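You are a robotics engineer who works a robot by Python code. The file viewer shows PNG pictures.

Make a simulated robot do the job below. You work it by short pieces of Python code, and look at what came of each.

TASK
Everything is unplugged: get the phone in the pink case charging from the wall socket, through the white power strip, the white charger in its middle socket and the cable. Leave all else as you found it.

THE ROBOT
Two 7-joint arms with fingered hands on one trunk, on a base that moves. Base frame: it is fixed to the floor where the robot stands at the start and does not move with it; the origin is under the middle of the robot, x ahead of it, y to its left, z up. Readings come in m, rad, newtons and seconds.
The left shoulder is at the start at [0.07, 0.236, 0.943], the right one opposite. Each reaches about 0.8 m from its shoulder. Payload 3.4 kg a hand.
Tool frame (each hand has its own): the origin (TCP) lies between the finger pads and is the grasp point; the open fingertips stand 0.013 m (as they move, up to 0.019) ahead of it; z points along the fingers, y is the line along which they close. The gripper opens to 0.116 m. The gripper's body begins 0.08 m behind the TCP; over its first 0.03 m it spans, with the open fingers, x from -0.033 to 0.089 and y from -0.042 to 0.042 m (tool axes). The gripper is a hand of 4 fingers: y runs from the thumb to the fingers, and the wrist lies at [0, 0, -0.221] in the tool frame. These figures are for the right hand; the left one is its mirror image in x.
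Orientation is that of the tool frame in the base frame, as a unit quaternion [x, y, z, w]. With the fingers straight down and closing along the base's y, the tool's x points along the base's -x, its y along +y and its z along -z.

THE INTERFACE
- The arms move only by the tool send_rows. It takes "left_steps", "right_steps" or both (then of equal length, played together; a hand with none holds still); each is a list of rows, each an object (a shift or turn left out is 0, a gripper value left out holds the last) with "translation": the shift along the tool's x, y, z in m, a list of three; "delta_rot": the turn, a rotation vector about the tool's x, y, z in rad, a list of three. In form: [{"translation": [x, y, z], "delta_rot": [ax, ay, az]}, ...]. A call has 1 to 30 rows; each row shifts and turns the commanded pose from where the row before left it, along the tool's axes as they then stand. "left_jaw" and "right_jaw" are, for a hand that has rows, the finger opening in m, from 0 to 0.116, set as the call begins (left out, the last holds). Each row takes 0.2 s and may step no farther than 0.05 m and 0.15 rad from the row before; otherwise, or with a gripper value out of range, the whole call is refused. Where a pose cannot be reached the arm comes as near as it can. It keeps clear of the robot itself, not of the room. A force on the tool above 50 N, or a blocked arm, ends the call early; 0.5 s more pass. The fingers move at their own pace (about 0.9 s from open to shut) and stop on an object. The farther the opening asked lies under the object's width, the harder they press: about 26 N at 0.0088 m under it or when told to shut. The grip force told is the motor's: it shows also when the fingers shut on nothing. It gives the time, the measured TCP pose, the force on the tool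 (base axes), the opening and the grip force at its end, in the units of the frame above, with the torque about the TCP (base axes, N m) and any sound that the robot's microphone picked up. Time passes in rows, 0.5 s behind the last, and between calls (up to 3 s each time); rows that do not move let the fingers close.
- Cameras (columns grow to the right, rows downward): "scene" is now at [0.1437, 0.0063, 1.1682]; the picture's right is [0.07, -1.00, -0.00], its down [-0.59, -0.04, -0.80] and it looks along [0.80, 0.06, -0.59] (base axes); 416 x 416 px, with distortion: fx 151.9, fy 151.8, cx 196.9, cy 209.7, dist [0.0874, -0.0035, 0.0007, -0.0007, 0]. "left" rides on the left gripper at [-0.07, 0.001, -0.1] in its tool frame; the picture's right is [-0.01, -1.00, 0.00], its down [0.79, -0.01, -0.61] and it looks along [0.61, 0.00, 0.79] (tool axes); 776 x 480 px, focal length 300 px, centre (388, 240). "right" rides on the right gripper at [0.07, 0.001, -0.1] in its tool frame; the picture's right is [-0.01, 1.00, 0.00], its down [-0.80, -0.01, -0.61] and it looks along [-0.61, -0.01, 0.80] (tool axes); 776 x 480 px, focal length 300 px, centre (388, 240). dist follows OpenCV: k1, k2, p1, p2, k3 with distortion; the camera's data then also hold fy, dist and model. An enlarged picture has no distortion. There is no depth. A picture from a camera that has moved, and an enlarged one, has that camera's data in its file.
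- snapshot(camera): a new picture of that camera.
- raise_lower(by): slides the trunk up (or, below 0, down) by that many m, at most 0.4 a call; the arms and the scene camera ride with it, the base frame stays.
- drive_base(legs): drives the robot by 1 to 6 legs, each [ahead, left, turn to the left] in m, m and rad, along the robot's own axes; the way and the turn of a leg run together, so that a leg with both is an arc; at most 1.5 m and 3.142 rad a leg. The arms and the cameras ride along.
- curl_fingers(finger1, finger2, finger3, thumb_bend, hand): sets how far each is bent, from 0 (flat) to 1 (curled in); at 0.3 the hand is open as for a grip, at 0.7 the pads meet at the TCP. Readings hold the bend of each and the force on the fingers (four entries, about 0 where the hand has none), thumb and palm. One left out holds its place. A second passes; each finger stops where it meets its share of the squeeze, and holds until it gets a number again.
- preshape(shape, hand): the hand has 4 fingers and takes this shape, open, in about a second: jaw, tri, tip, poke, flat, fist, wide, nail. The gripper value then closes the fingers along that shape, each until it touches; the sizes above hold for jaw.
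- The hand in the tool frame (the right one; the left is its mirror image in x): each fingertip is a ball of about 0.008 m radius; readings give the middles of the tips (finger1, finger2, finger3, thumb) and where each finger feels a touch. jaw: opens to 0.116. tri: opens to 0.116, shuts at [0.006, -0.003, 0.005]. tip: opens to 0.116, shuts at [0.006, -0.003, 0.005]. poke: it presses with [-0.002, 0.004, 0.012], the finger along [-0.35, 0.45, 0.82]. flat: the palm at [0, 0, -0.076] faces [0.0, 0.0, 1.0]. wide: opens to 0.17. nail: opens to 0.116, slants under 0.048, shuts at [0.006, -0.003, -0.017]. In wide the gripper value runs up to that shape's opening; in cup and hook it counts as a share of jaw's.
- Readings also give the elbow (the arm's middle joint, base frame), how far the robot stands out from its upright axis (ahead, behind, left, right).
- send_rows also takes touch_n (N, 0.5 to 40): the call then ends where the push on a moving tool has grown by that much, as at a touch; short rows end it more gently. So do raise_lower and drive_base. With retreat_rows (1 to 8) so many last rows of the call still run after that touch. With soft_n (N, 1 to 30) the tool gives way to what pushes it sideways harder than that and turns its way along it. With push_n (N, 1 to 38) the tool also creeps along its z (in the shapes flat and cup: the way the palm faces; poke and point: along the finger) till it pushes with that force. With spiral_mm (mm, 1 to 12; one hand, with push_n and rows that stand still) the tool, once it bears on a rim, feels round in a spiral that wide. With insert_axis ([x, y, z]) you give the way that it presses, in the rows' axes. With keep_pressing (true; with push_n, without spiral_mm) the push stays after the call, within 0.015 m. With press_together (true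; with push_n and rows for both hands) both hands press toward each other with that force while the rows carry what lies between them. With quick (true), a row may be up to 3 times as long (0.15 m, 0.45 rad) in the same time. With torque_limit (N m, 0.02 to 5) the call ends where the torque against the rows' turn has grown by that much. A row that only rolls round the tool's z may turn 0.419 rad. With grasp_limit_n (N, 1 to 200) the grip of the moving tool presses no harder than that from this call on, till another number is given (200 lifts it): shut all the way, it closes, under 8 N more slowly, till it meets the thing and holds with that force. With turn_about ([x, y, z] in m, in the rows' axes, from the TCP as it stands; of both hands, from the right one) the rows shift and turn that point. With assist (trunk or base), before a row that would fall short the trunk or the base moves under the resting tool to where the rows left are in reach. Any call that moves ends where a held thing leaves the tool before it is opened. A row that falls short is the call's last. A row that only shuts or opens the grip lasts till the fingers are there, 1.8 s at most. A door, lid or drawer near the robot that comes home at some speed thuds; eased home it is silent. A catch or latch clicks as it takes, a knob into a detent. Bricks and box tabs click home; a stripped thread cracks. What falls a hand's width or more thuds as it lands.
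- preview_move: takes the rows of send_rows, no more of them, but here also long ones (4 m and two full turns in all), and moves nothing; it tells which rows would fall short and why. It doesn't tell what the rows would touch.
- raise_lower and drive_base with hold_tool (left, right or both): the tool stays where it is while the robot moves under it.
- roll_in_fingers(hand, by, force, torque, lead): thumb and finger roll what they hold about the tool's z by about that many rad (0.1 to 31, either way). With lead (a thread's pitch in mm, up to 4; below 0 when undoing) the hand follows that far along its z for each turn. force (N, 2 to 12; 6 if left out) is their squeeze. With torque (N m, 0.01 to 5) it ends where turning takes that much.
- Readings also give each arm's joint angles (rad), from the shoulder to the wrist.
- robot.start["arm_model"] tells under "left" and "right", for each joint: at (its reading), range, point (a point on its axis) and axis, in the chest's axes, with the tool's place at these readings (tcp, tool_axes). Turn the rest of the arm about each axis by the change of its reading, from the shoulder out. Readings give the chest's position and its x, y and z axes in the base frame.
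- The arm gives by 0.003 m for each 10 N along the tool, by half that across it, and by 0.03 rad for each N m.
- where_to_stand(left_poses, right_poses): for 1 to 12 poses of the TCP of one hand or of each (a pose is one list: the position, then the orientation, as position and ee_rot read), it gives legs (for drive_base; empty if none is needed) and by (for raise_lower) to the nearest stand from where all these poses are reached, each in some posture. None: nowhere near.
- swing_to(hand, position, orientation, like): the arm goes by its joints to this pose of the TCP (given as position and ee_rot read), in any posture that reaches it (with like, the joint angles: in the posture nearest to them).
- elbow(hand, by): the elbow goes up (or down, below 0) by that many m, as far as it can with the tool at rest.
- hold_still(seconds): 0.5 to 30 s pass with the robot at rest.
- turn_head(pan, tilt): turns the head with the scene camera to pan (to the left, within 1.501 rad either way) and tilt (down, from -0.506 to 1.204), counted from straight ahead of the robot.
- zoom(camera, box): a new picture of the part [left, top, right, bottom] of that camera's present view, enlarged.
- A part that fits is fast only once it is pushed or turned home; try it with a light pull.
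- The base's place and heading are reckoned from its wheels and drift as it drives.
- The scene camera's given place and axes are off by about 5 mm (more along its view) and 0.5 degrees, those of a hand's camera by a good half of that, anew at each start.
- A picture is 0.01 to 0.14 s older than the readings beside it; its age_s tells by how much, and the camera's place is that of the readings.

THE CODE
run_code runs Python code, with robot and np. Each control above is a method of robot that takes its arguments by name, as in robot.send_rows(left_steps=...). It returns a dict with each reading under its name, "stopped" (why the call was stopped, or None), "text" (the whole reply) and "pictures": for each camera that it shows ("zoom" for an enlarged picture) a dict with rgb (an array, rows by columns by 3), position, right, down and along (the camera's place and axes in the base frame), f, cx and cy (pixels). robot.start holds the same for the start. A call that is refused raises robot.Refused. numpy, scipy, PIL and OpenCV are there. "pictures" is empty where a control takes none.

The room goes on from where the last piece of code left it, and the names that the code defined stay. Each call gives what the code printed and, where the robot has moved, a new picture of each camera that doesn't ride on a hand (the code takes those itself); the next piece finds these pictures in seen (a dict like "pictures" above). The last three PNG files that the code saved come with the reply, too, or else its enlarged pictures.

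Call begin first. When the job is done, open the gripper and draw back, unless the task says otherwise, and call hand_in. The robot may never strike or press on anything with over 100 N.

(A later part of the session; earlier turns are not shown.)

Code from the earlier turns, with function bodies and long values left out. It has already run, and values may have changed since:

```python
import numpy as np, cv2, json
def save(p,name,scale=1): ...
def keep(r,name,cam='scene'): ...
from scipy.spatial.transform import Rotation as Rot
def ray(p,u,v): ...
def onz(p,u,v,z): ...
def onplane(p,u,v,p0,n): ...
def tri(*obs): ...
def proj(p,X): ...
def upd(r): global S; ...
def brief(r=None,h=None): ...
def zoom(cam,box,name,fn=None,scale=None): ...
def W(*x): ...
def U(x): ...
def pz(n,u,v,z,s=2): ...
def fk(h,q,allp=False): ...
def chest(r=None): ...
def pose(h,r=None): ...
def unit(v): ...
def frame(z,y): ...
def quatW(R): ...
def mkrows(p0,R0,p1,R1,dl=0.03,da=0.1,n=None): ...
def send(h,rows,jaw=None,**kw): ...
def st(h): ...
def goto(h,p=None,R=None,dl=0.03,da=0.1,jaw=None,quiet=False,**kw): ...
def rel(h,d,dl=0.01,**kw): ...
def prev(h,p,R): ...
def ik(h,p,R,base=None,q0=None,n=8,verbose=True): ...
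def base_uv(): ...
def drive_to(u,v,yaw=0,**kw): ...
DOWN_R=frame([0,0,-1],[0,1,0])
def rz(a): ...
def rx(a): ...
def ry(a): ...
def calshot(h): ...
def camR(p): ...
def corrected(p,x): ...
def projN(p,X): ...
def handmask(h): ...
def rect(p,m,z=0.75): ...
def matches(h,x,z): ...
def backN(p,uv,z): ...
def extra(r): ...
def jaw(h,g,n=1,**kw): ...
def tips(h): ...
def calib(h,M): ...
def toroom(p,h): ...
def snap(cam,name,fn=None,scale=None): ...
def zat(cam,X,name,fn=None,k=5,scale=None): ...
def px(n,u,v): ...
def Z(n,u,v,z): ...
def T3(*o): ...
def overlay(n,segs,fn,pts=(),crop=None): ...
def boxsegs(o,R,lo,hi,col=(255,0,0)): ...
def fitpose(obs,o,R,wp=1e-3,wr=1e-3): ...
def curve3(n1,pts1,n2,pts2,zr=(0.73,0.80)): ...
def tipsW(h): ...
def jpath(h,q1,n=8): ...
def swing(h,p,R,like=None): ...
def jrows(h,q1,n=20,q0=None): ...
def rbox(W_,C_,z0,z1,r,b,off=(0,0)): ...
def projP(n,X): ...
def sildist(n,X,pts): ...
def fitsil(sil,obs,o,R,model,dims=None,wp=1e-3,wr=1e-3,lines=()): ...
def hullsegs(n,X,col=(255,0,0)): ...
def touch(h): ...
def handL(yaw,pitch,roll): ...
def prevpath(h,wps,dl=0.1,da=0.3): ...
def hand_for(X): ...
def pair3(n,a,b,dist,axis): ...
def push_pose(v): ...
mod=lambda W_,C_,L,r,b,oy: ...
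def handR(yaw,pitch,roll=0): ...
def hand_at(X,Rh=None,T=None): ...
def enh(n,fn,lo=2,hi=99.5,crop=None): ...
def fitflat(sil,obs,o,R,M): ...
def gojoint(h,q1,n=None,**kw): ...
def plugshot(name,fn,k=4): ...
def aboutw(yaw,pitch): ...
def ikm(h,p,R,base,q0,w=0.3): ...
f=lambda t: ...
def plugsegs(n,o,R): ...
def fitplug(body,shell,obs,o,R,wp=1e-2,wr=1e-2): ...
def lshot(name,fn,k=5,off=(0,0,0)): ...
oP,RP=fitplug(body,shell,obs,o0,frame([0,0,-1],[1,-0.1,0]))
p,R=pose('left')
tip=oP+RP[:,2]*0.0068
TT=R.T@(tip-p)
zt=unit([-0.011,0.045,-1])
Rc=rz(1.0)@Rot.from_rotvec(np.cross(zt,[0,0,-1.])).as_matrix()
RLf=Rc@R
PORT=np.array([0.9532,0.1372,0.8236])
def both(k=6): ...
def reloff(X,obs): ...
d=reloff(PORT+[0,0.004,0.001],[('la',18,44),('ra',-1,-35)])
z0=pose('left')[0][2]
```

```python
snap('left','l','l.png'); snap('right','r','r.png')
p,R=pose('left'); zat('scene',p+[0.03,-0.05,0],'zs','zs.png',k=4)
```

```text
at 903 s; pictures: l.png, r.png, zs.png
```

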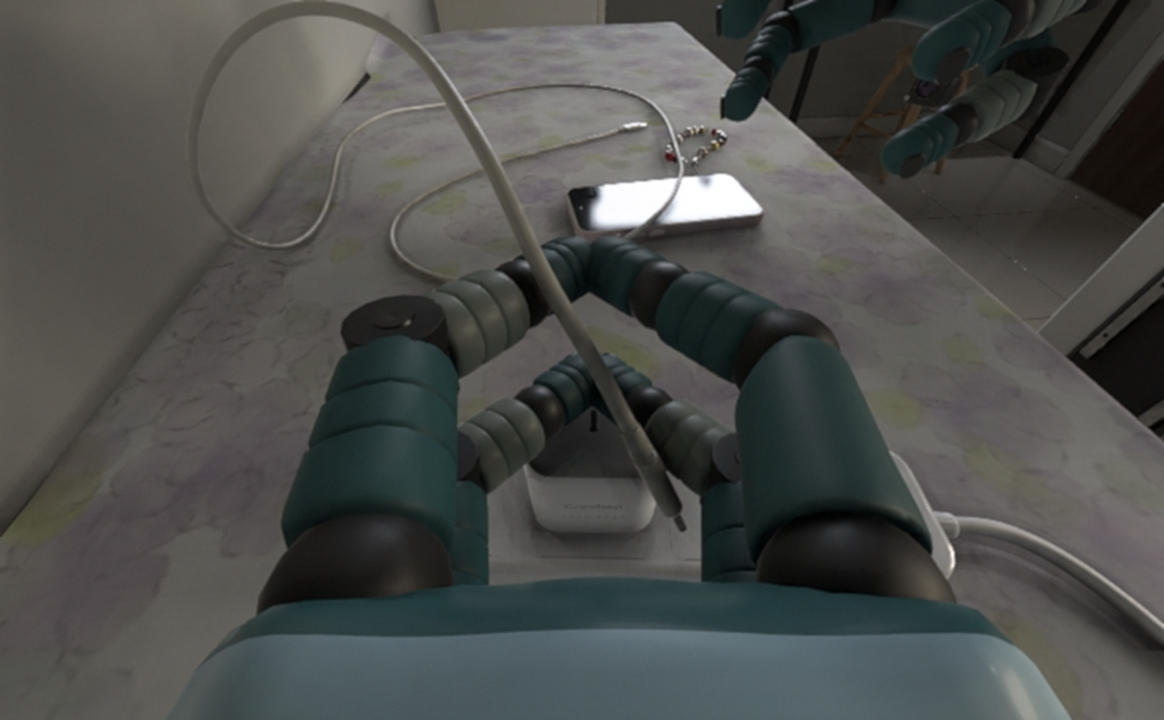

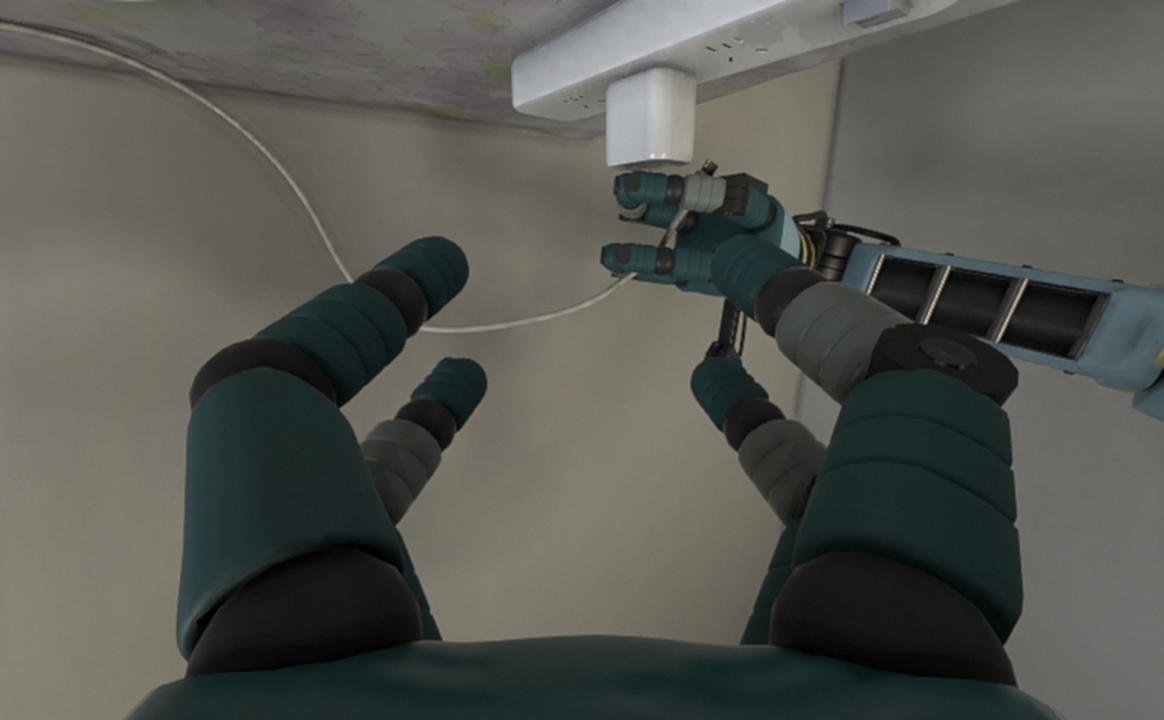

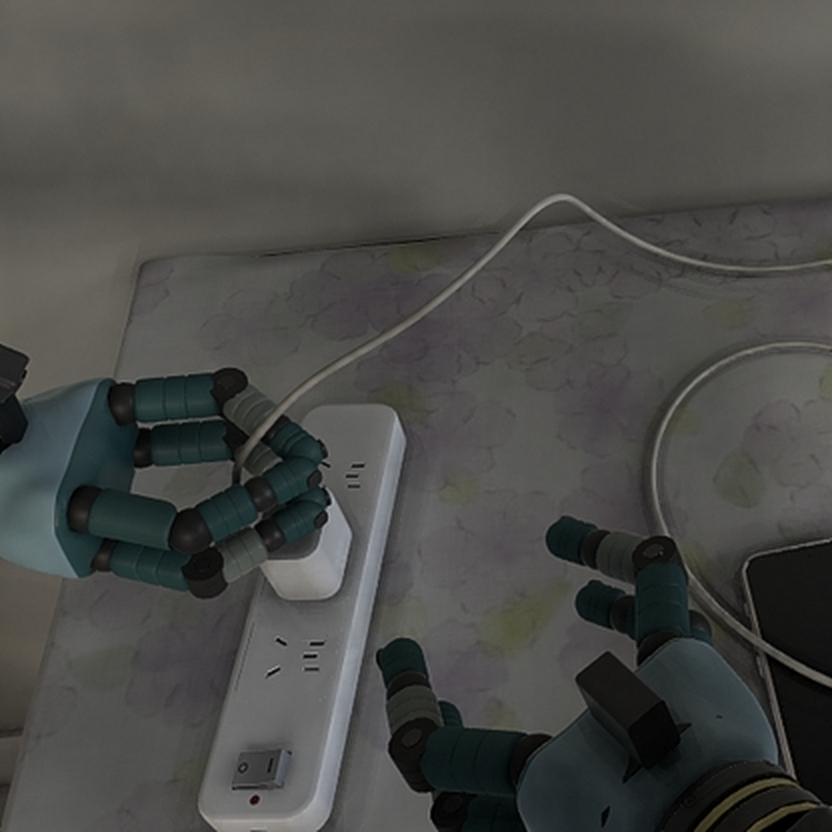

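```python
goto('right',np.array([0.86,-0.12,0.92]),handR(20,50,180),dl=0.02,da=0.1,quiet=True)
goto('right',np.array([0.84,-0.2,0.90]),rz(0)@DOWN_R,dl=0.02,da=0.1)
p,R=pose('left')
goto('left',p+[0,0,0.02],R,dl=0.008,quiet=True)
goto('left',np.array([0.93,0.03,0.86]),handL(-75,35,0),dl=0.01,da=0.04)
snap('left','l','l.png')
p,R=pose('left'); zat('scene',p+[0.03,-0.05,0],'zs','zs.png',k=3)
```

```text
>> right hand out of reach, approached as far as the arm can: row 7 (row 7: joint 4 at its end (1 is at the shoulder); short by 0.02 m and 0.07 rad)
right p [ 0.8401 -0.2005  0.8997] z [-0.004  0.004 -1.   ] y [0.    1.    0.004] F [ 0.4 -0.2 -0.1] T [ 0.01 -0.01  0.02] gap 0.0596 gf 0.0 ff [0.0, 0.0, 0.0, 0.1, 0.0, 0.0] j [1.642, 0.728, -1.682, 2.138, 1.583, -1.484, -0.382]
   err [ 0.0001 -0.0005 -0.0003] [ 0.004  0.004 -0.   ]
left p [0.9288 0.0298 0.8598] z [ 0.213 -0.791 -0.574] y [ 0.965  0.263 -0.005] F [ 0.3  0.6 -0.3] T [ 0.03  0.05 -0.02] gap 0.0 gf 19.8 ff [0.1, 0.0, 0.0, 0.1, 0.1, 0.0] j [-0.042, 1.248, -0.396, 2.251, 1.534, -0.574, 0.965]
   err [-0.0012 -0.0002 -0.0002] [-0.001  0.005  0.004]
at 914 s; pictures: scene, l.png, zs.png
```

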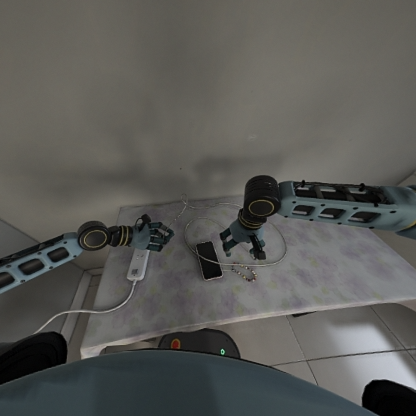

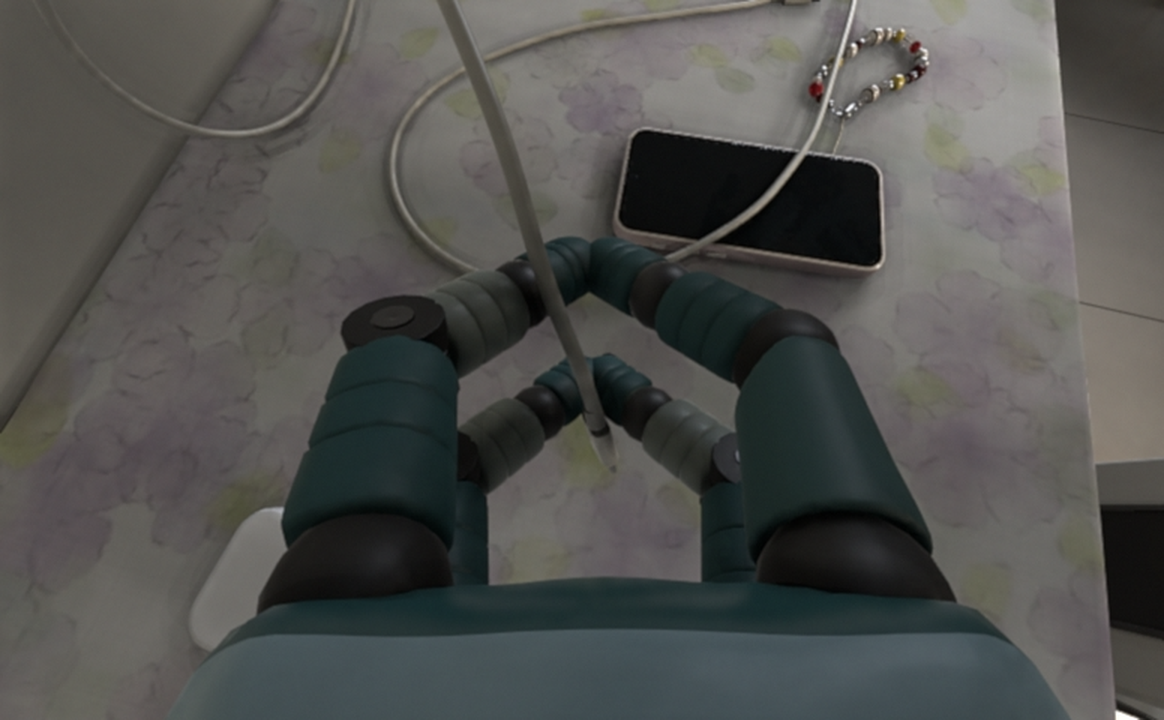

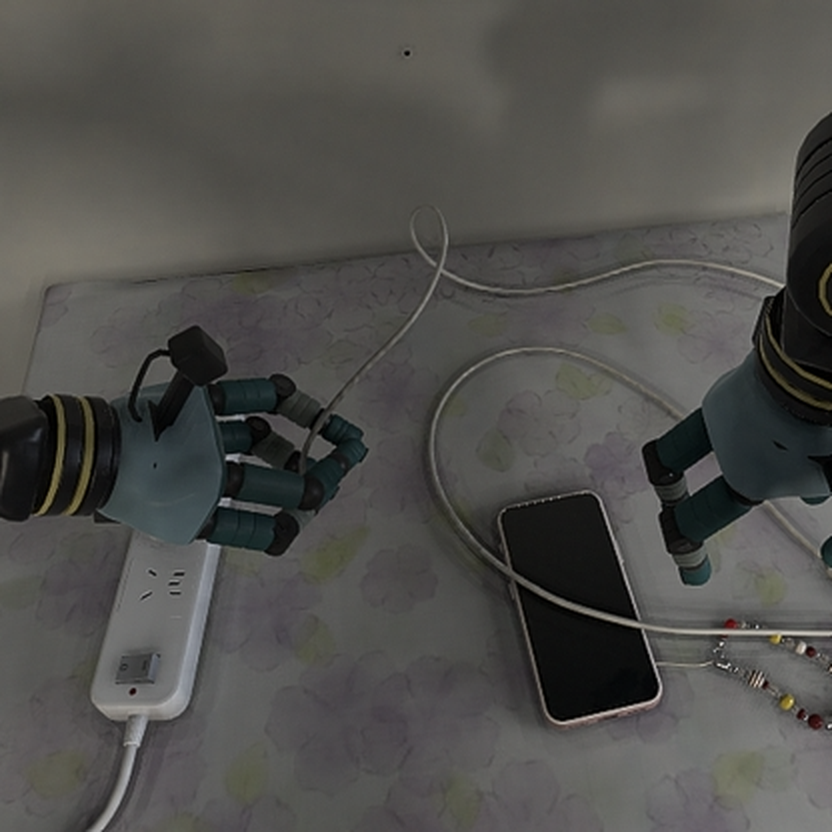

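```python
goto('left',np.array([0.905,0.015,0.80]),handL(-50,58,0),dl=0.01,da=0.04)
r=rel('left',[0,0,-0.018],dl=0.004,touch_n=3)
snap('left','l0','l0.png')
jaw('left',0.09,8)
snap('left','l','l.png')
p,R=pose('left'); zat('scene',p+[0.05,-0.05,0],'zs','zs.png',k=3)
```

```text
left p [0.906  0.015  0.7991] z [ 0.343 -0.409 -0.846] y [0.77  0.638 0.004] F [-0.5  0.1 -0.4] T [ 0.03 -0.    0.  ] gap 0.0 gf 20.2 ff [0.0, 0.0, 0.0, 0.1, 0.0, 0.0] j [0.101, 0.871, -0.644, 2.374, 0.562, -1.239, 1.911]
   err [ 0.001  -0.     -0.0009] [-0.001 -0.006 -0.007]
left p [0.9063 0.0147 0.7807] z [ 0.343 -0.409 -0.846] y [0.77  0.638 0.004] F [-0.7 -0.  -0.2] T [ 0.02  0.   -0.04] gap 0.0 gf 19.9 ff [0.0, 0.1, 0.0, 0.1, 0.1, 0.0] j [0.075, 0.862, -0.661, 2.332, 0.527, -1.189, 1.897]
at 925 s; pictures: scene, l0.png, l.png, zs.png
```

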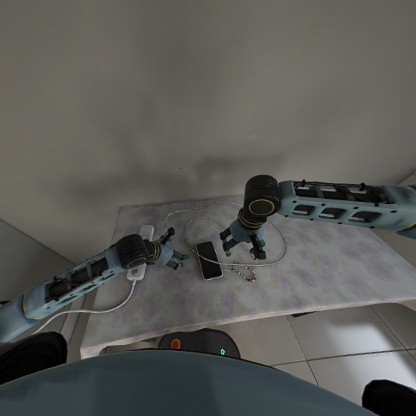

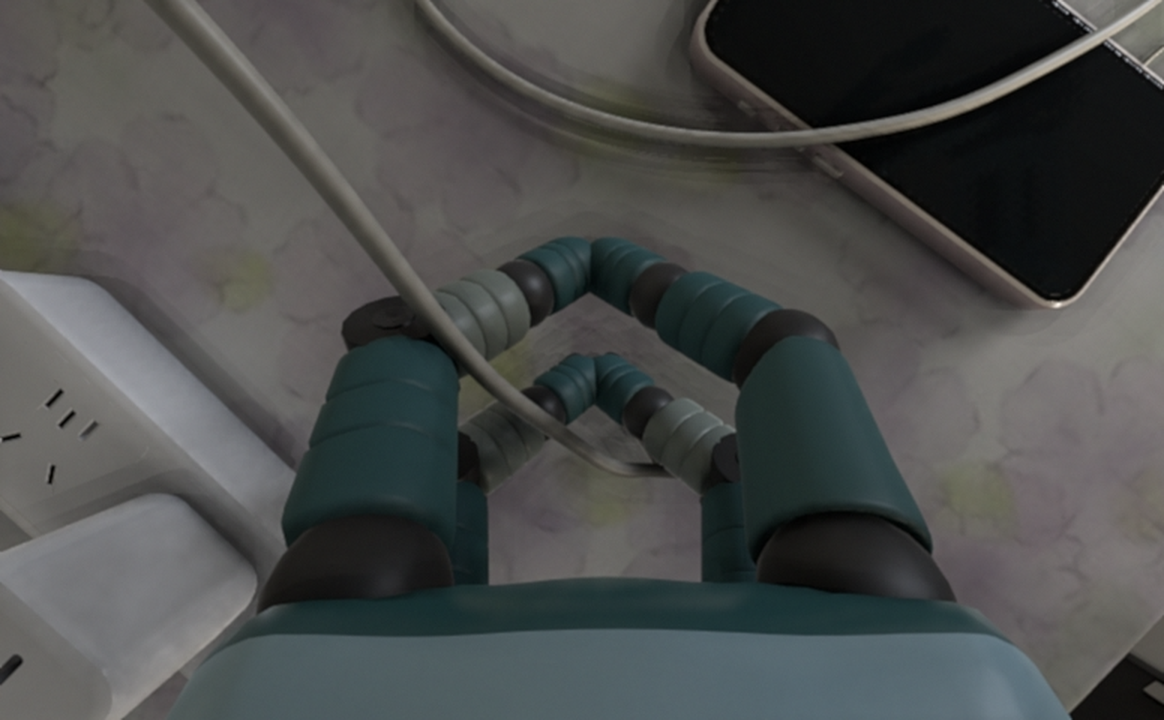

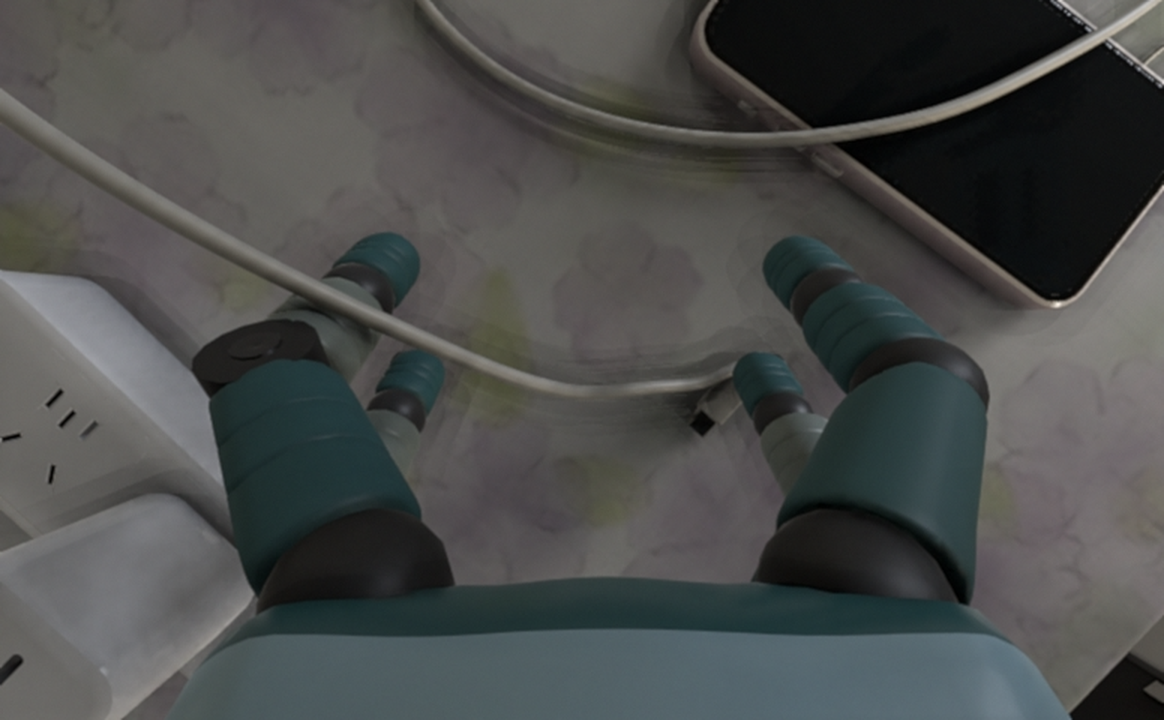

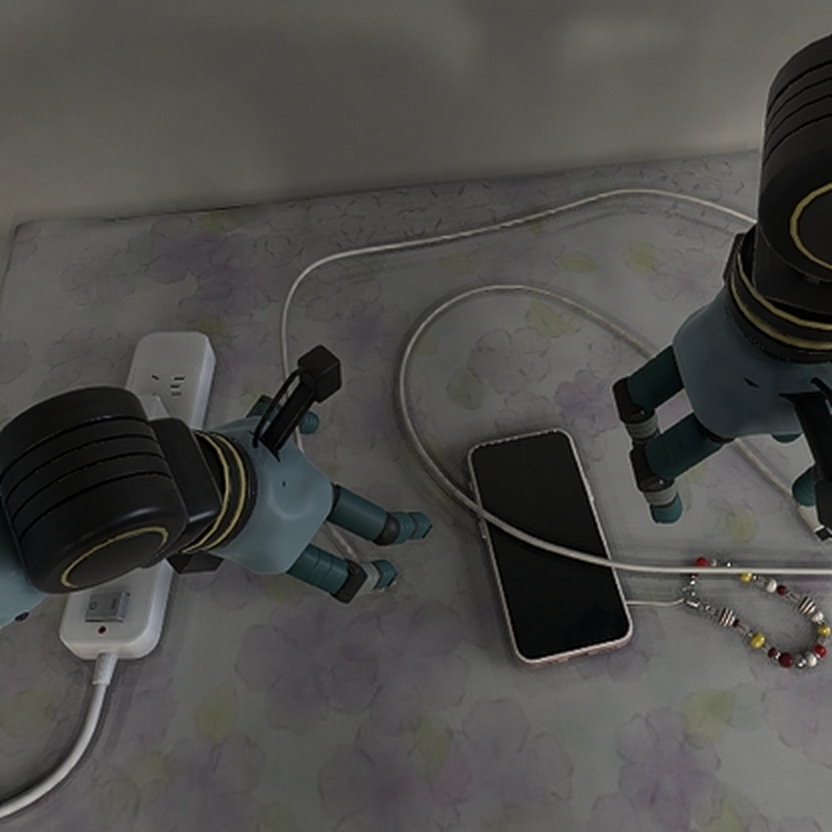

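```python
X=Z('l',725,395,0.755); print(X)
zat('left',X,'la','la.png',k=4)
p,R=pose('left')
goto('left',p+[0,0,0.012],R,dl=0.006,jaw=0.116,quiet=True)
goto('left',p+[0,0,0.012]-R[:,2]*0.05,R,dl=0.008)
snap('left','l','l.png')
zat('scene',X+[0.03,0,0],'zs','zs.png',k=4)
```

```text
[0.8577 0.0023 0.755 ]
left p [0.8895 0.0341 0.8327] z [ 0.343 -0.409 -0.846] y [0.77  0.638 0.004] F [ 0.1 -0.2  0.1] T [ 0.01 -0.01  0.  ] gap 0.116 gf 0.1 ff [0.0, 0.0, 0.0, 0.0, 0.1, 0.1] j [0.047, 0.983, -0.536, 2.517, 0.644, -1.274, 1.958]
   err [ 0.0005 -0.0011 -0.0023] [0. 0. 0.]
at 928 s; pictures: scene, la.png, l.png, zs.png
```

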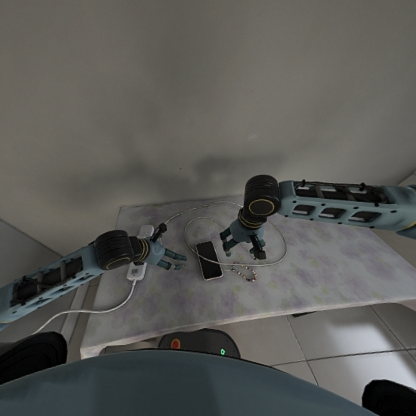

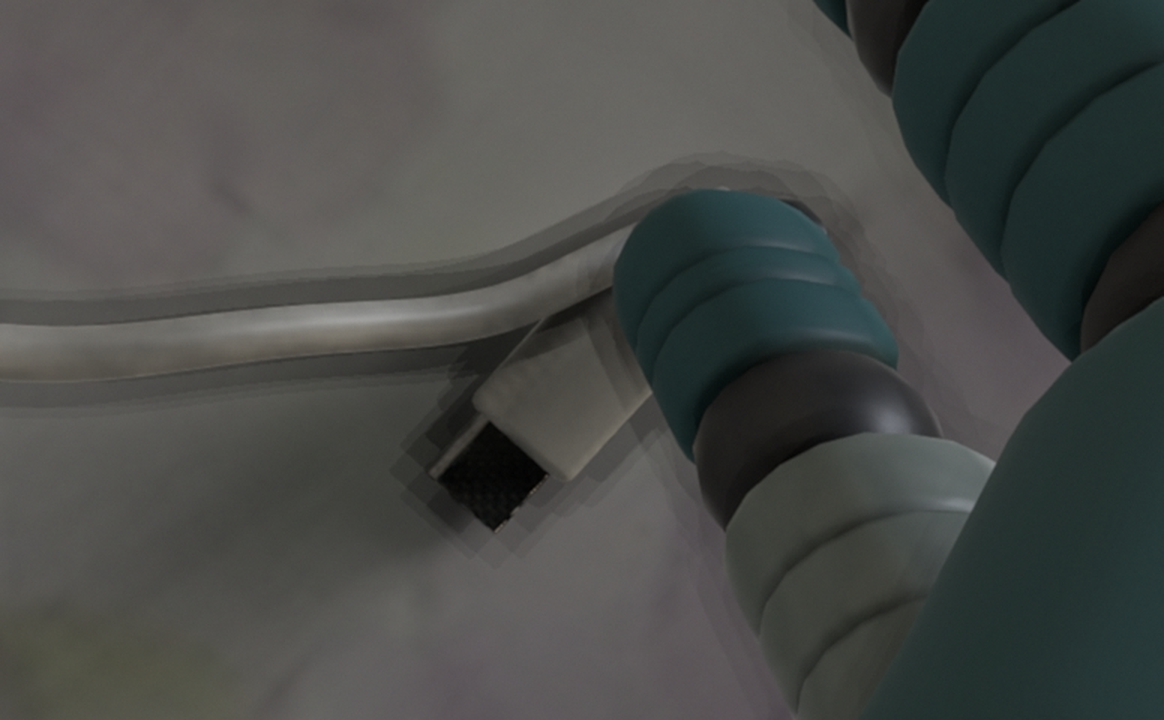

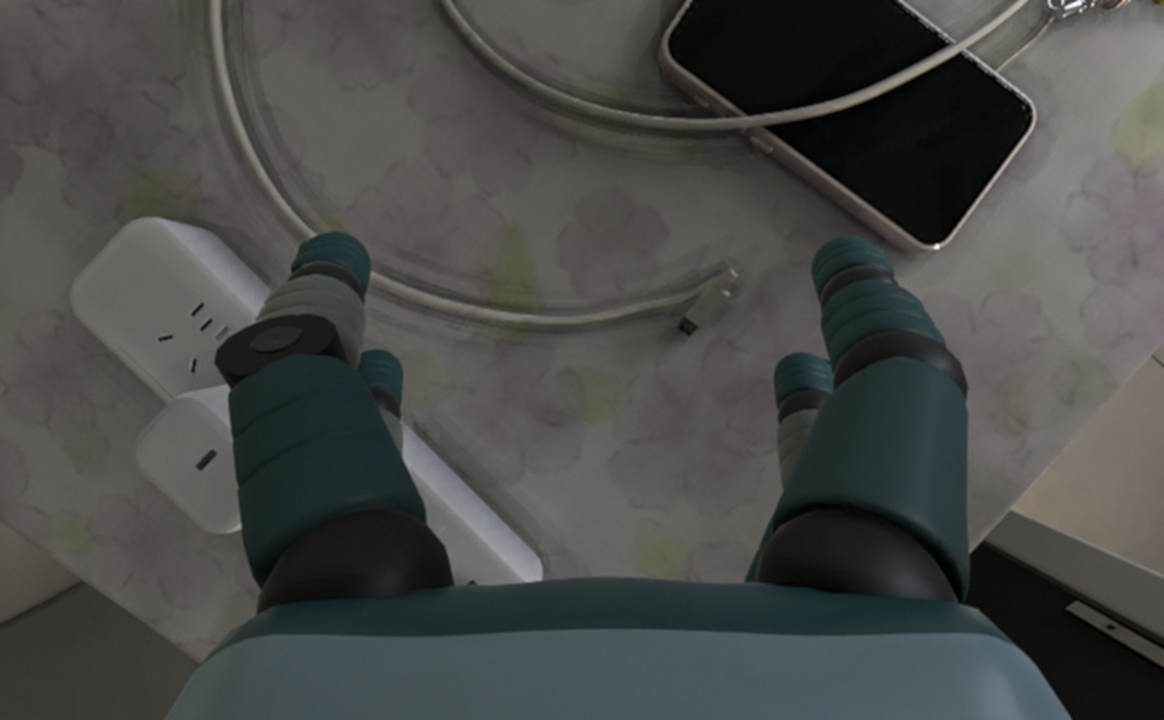

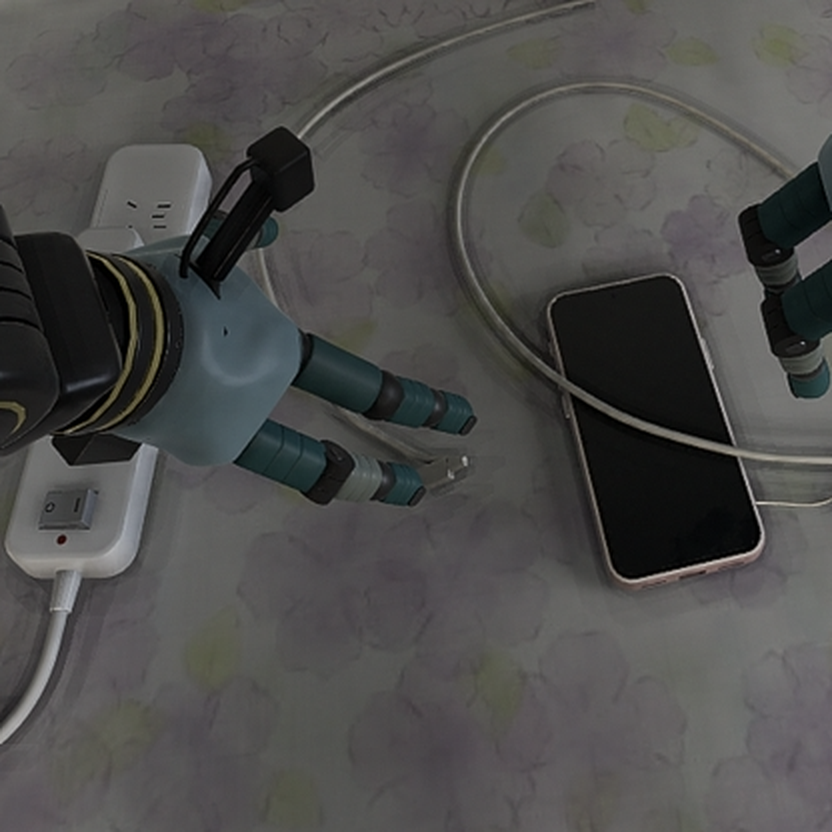

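```python
X=Z('l',712,297,0.755); print(X)
zat('left',X,'la','la.png',k=6)
goto('left',np.array([0.93,0.17,0.90]),handL(-75,30,0),dl=0.02,da=0.08)
zat('scene',X,'zs','zs.png',k=10)
zat('left',X,'lb','lb.png',k=6)
```

```text
[ 0.8564 -0.0112  0.755 ]
  >> left hand out of reach, approached as far as the arm can: row 1 (row 1: joint 4 at its end (1 is at the shoulder); short by 0.017 m and 0.07 rad)
left p [0.8905 0.0355 0.8333] z [ 0.343 -0.409 -0.846] y [0.77  0.638 0.004] F [ 0.3 -0.  -0.3] T [0.04 0.01 0.  ] gap 0.116 gf 0.0 ff [0.0, 0.0, 0.1, 0.0, 0.1, 0.0] j [0.047, 0.988, -0.531, 2.515, 0.651, -1.272, 1.955]
   err [-0.0395 -0.1345 -0.0667] [0.436 0.22  0.422]
at 929 s; pictures: scene, la.png, zs.png, lb.png
```

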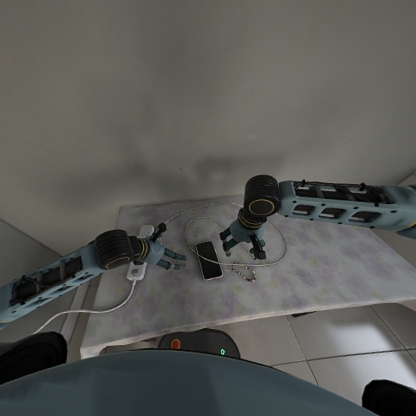

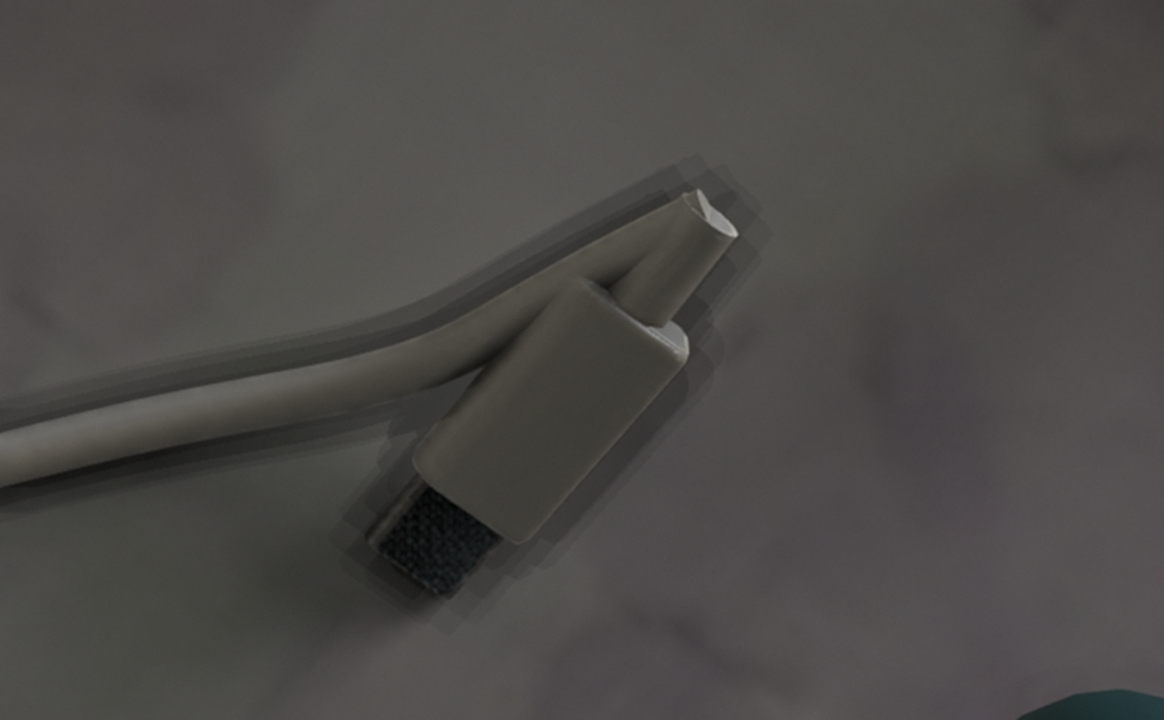

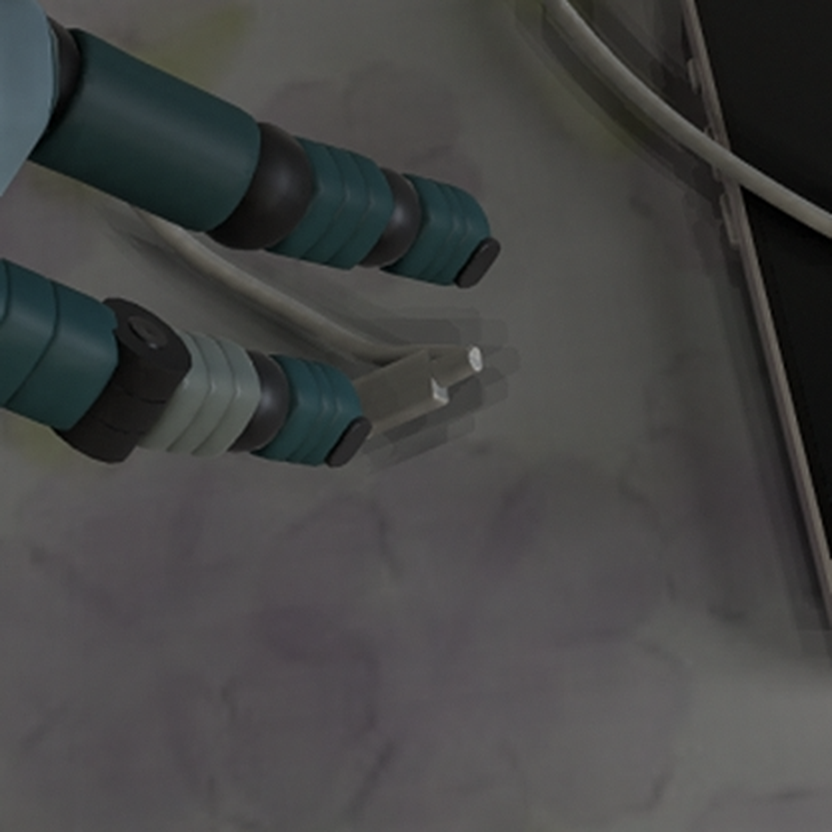

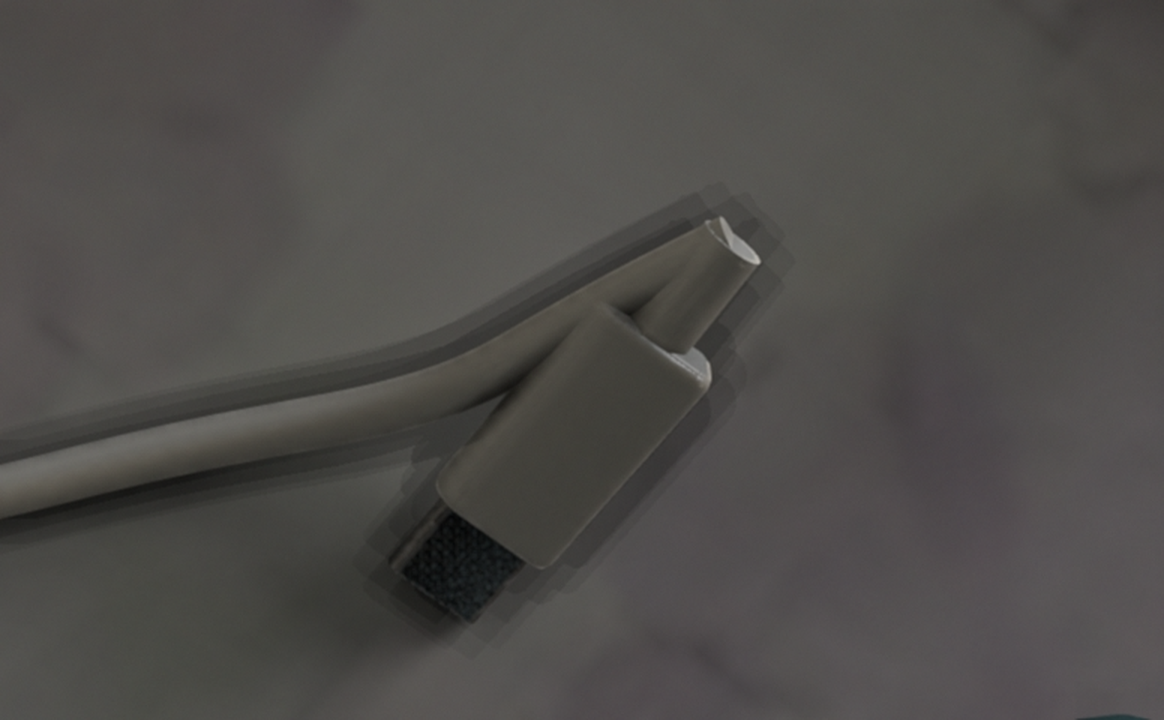

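```python
wp=[(np.array([0.93,0.02,0.86]),handL(-65,45,0)),(np.array([0.95,0.12,0.91]),handL(-80,20,0)),(np.array([0.95,0.20,0.91]),handL(-85,12,0))]
prevpath('left',wp,dl=0.02,da=0.1)
for p_,R_ in wp: goto('left',p_,R_,dl=0.02,da=0.08,quiet=True)
jaw('left',0.03,2); st('left')
upd(robot.preshape(shape='nail',hand='right')); jaw('right',0.022,3)
print(base_uv())
goto('right',np.array([0.90,0.02,0.83]),rz(30)@DOWN_R,dl=0.025,da=0.1)
snap('right','ra','ra.png'); zat('right',X,'rb','rb.png',k=5); snap('scene','s','s.png')
```

```text
15 every row is in reach
  >> left hand out of reach, approached as far as the arm can: row 4 (row 4: joint 3, 5 at its end (1 is at the shoulder); short by 0.01 m and 0.035 rad)
left p [0.9493 0.1896 0.9122] z [ 0.098 -0.968 -0.231] y [ 0.995  0.101 -0.001] F [-0.5  0.   1.1] T [-0.04  0.02 -0.03] gap 0.0289 gf 0.0 ff [0.0, 0.0, 0.1, 0.1, 0.1, 0.0] j [2.094, 1.777, -2.532, 1.789, 2.873, -1.093, -0.346]
[ 0.4988 -0.0191 -0.217   1.1316]
right p [0.8993 0.0197 0.8286] z [ 0.003 -0.001 -1.   ] y [-0.495  0.869 -0.002] F [-1.2  0.2 -0.3] T [-0.01 -0.02 -0.01] gap 0.0219 gf 0.1 ff [0.0, 0.1, 0.1, 0.1, 0.1, 0.0] j [1.471, -0.126, -1.723, 1.381, 1.496, -1.415, -0.787]
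   err [-0.0007 -0.0003 -0.0014] [-0.001 -0.003 -0.006]
at 943 s; pictures: scene, ra.png, rb.png, s.png
```

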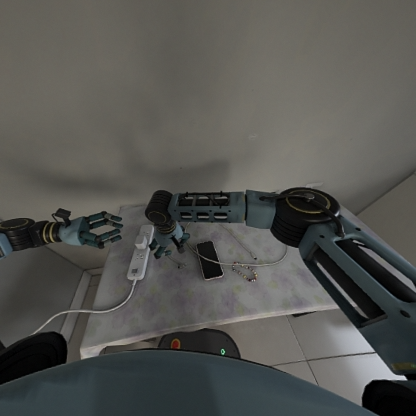

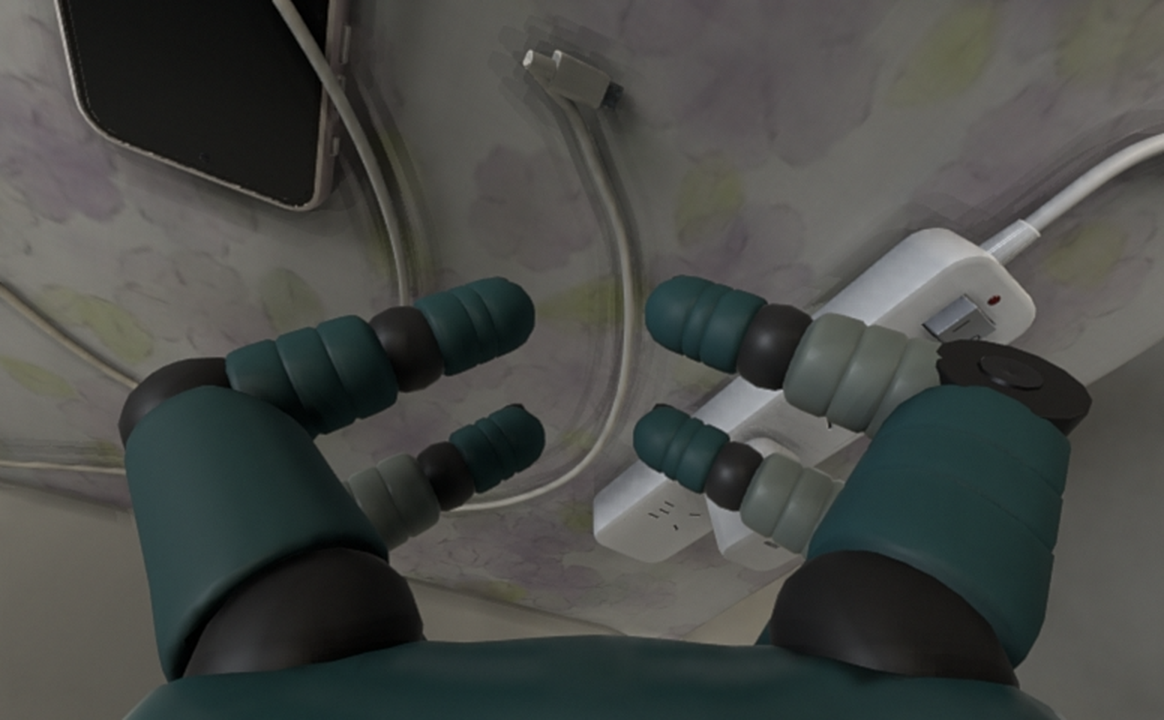

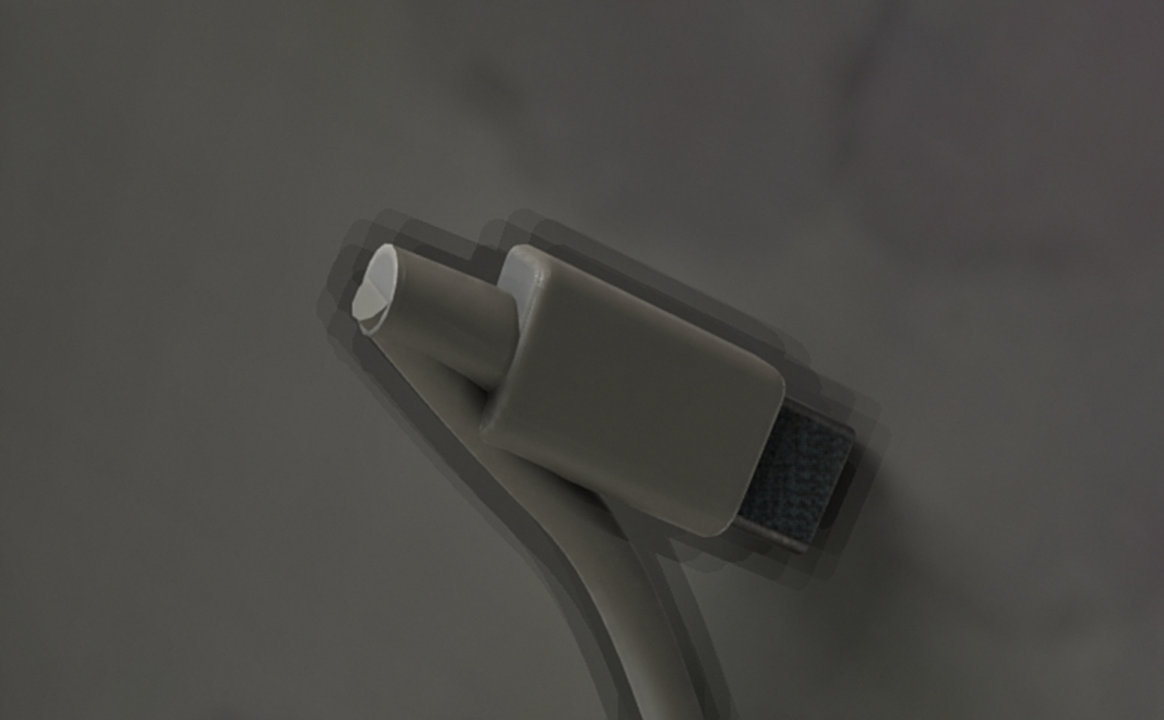

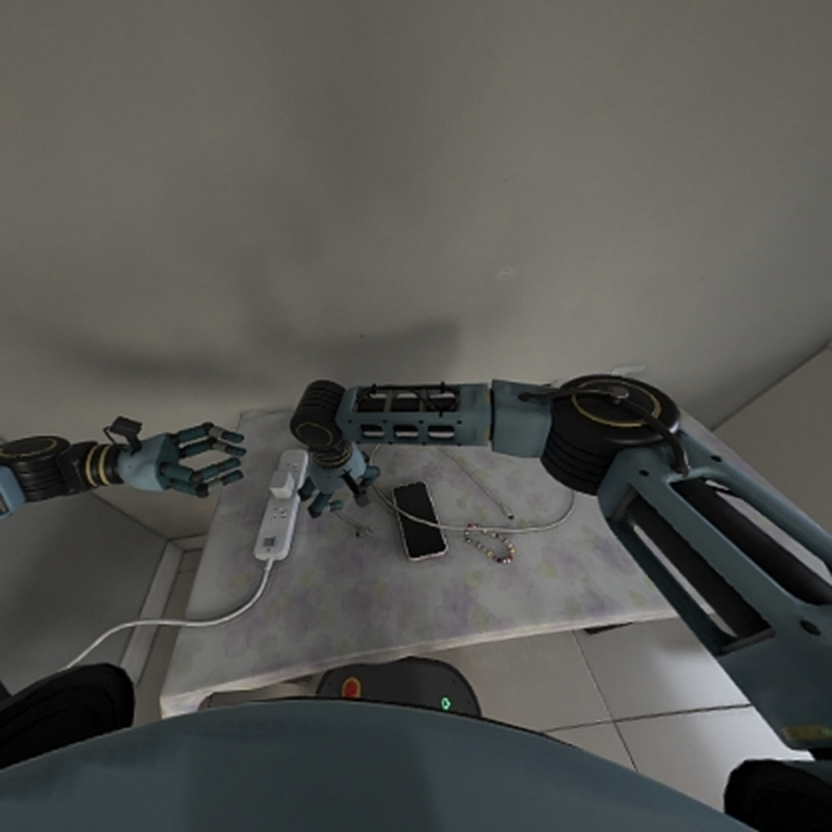

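```python
pts=[(527,62),(575,118),(600,165),(615,215),(628,265),(632,310),(628,360),(620,400)]
C=np.array([Z('ra',*uv,0.753) for uv in pts]); s=np.r_[0,np.cumsum(np.linalg.norm(np.diff(C,axis=0),axis=1))]
print(np.c_[C,s].round(4))
print('strip side',Z('ra',900,240,0.751),Z('ra',830,300,0.751),Z('ra',597,505,0.751))
print('plug',Z('rb',372,290,0.757),Z('rb',830,490,0.757))
```

```text
[[ 0.8605 -0.0242  0.753   0.    ]
 [ 0.8668 -0.0034  0.753   0.0218]
 [ 0.8755  0.0117  0.753   0.0392]
 [ 0.8882  0.0259  0.753   0.0583]
 [ 0.9031  0.0416  0.753   0.0799]
 [ 0.9202  0.0548  0.753   0.1015]
 [ 0.9443  0.0684  0.753   0.1292]
 [ 0.968   0.0789  0.753   0.1551]]
strip side [0.8411 0.1307 0.751 ] [0.8742 0.1279 0.751 ] [1.0535 0.1161 0.751 ]
plug [ 0.8594 -0.0241  0.757 ] [0.8546 0.0062 0.757 ]
at 943 s; pictures: none, as the robot has not moved
```

```python
f=lambda t: np.array([np.interp(t,s,C[:,i]) for i in range(3)])
A=f(0.050); Bp=f(0.088); hd=np.degrees(np.arctan2(*(Bp-A)[1::-1])); print(A,Bp,hd)
Rg=rz(hd)@DOWN_R; M=(A+Bp)/2
def cagepick(M,Rg,lift=0.04,lim=22):
    goto('right',np.array([M[0],M[1],0.775]),Rg,dl=0.015,jaw=0.02,quiet=True)
    snap('right','r0','r0.png')
    goto('right',np.array([M[0],M[1],0.749]),Rg,dl=0.005,quiet=True,touch_n=4)
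    r=rel('right',(0,0,-0.01),dl=0.002,touch_n=3)
    r=send('right',[{}]*3,push_n=3)
    r=send('right',[{}]*10,0.0,grasp_limit_n=10,push_n=3)
    jaw('right',0.0,3,grasp_limit_n=lim)
    r=rel('right',(0,0,lift),dl=0.008); touch('right')
cagepick(M,Rg)
snap('right','r','r.png')
p,R=pose('right'); zat('scene',p+R@[0.06,0,-0.01],'zs','zs.png',k=6)
```

```text
[0.8827 0.0198 0.753 ] [0.9095 0.0465 0.753 ] 44.93255607001391
STOPPED: stopped in row 5 (right hand): the force on the tool changed by as much as was asked; the commanded pose now lies on the row's line, as far along as the tool got
  >> stopped in row 5 (right hand): the force on the tool changed by as much as was asked; the commanded pose now lies on the row's line, as far along as the tool got
right p [0.8969 0.0326 0.743 ] z [-0.002  0.004 -1.   ] y [-0.707  0.707  0.004] F [-0.  -0.9 -0.3] T [ 0.02  0.   -0.01] gap 0.0196 gf 0.2 ff [0.0, 0.0, 0.1, 0.0, 0.0, 0.0] j [1.326, -0.218, -1.862, 1.206, 1.426, -1.262, -1.094]
right p [0.896  0.0329 0.7806] z [-0.     0.004 -1.   ] y [-0.707  0.707  0.003] F [-0.  -0.3  0. ] T [0.02 0.02 0.02] gap 0.0001 gf 22.1 ff [0.0, 0.0, 0.0, 0.1, 0.0, 0.1] j [1.389, -0.187, -1.798, 1.286, 1.45, -1.33, -1.068]
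[]
at 953 s; pictures: scene, r0.png, r.png, zs.png
```

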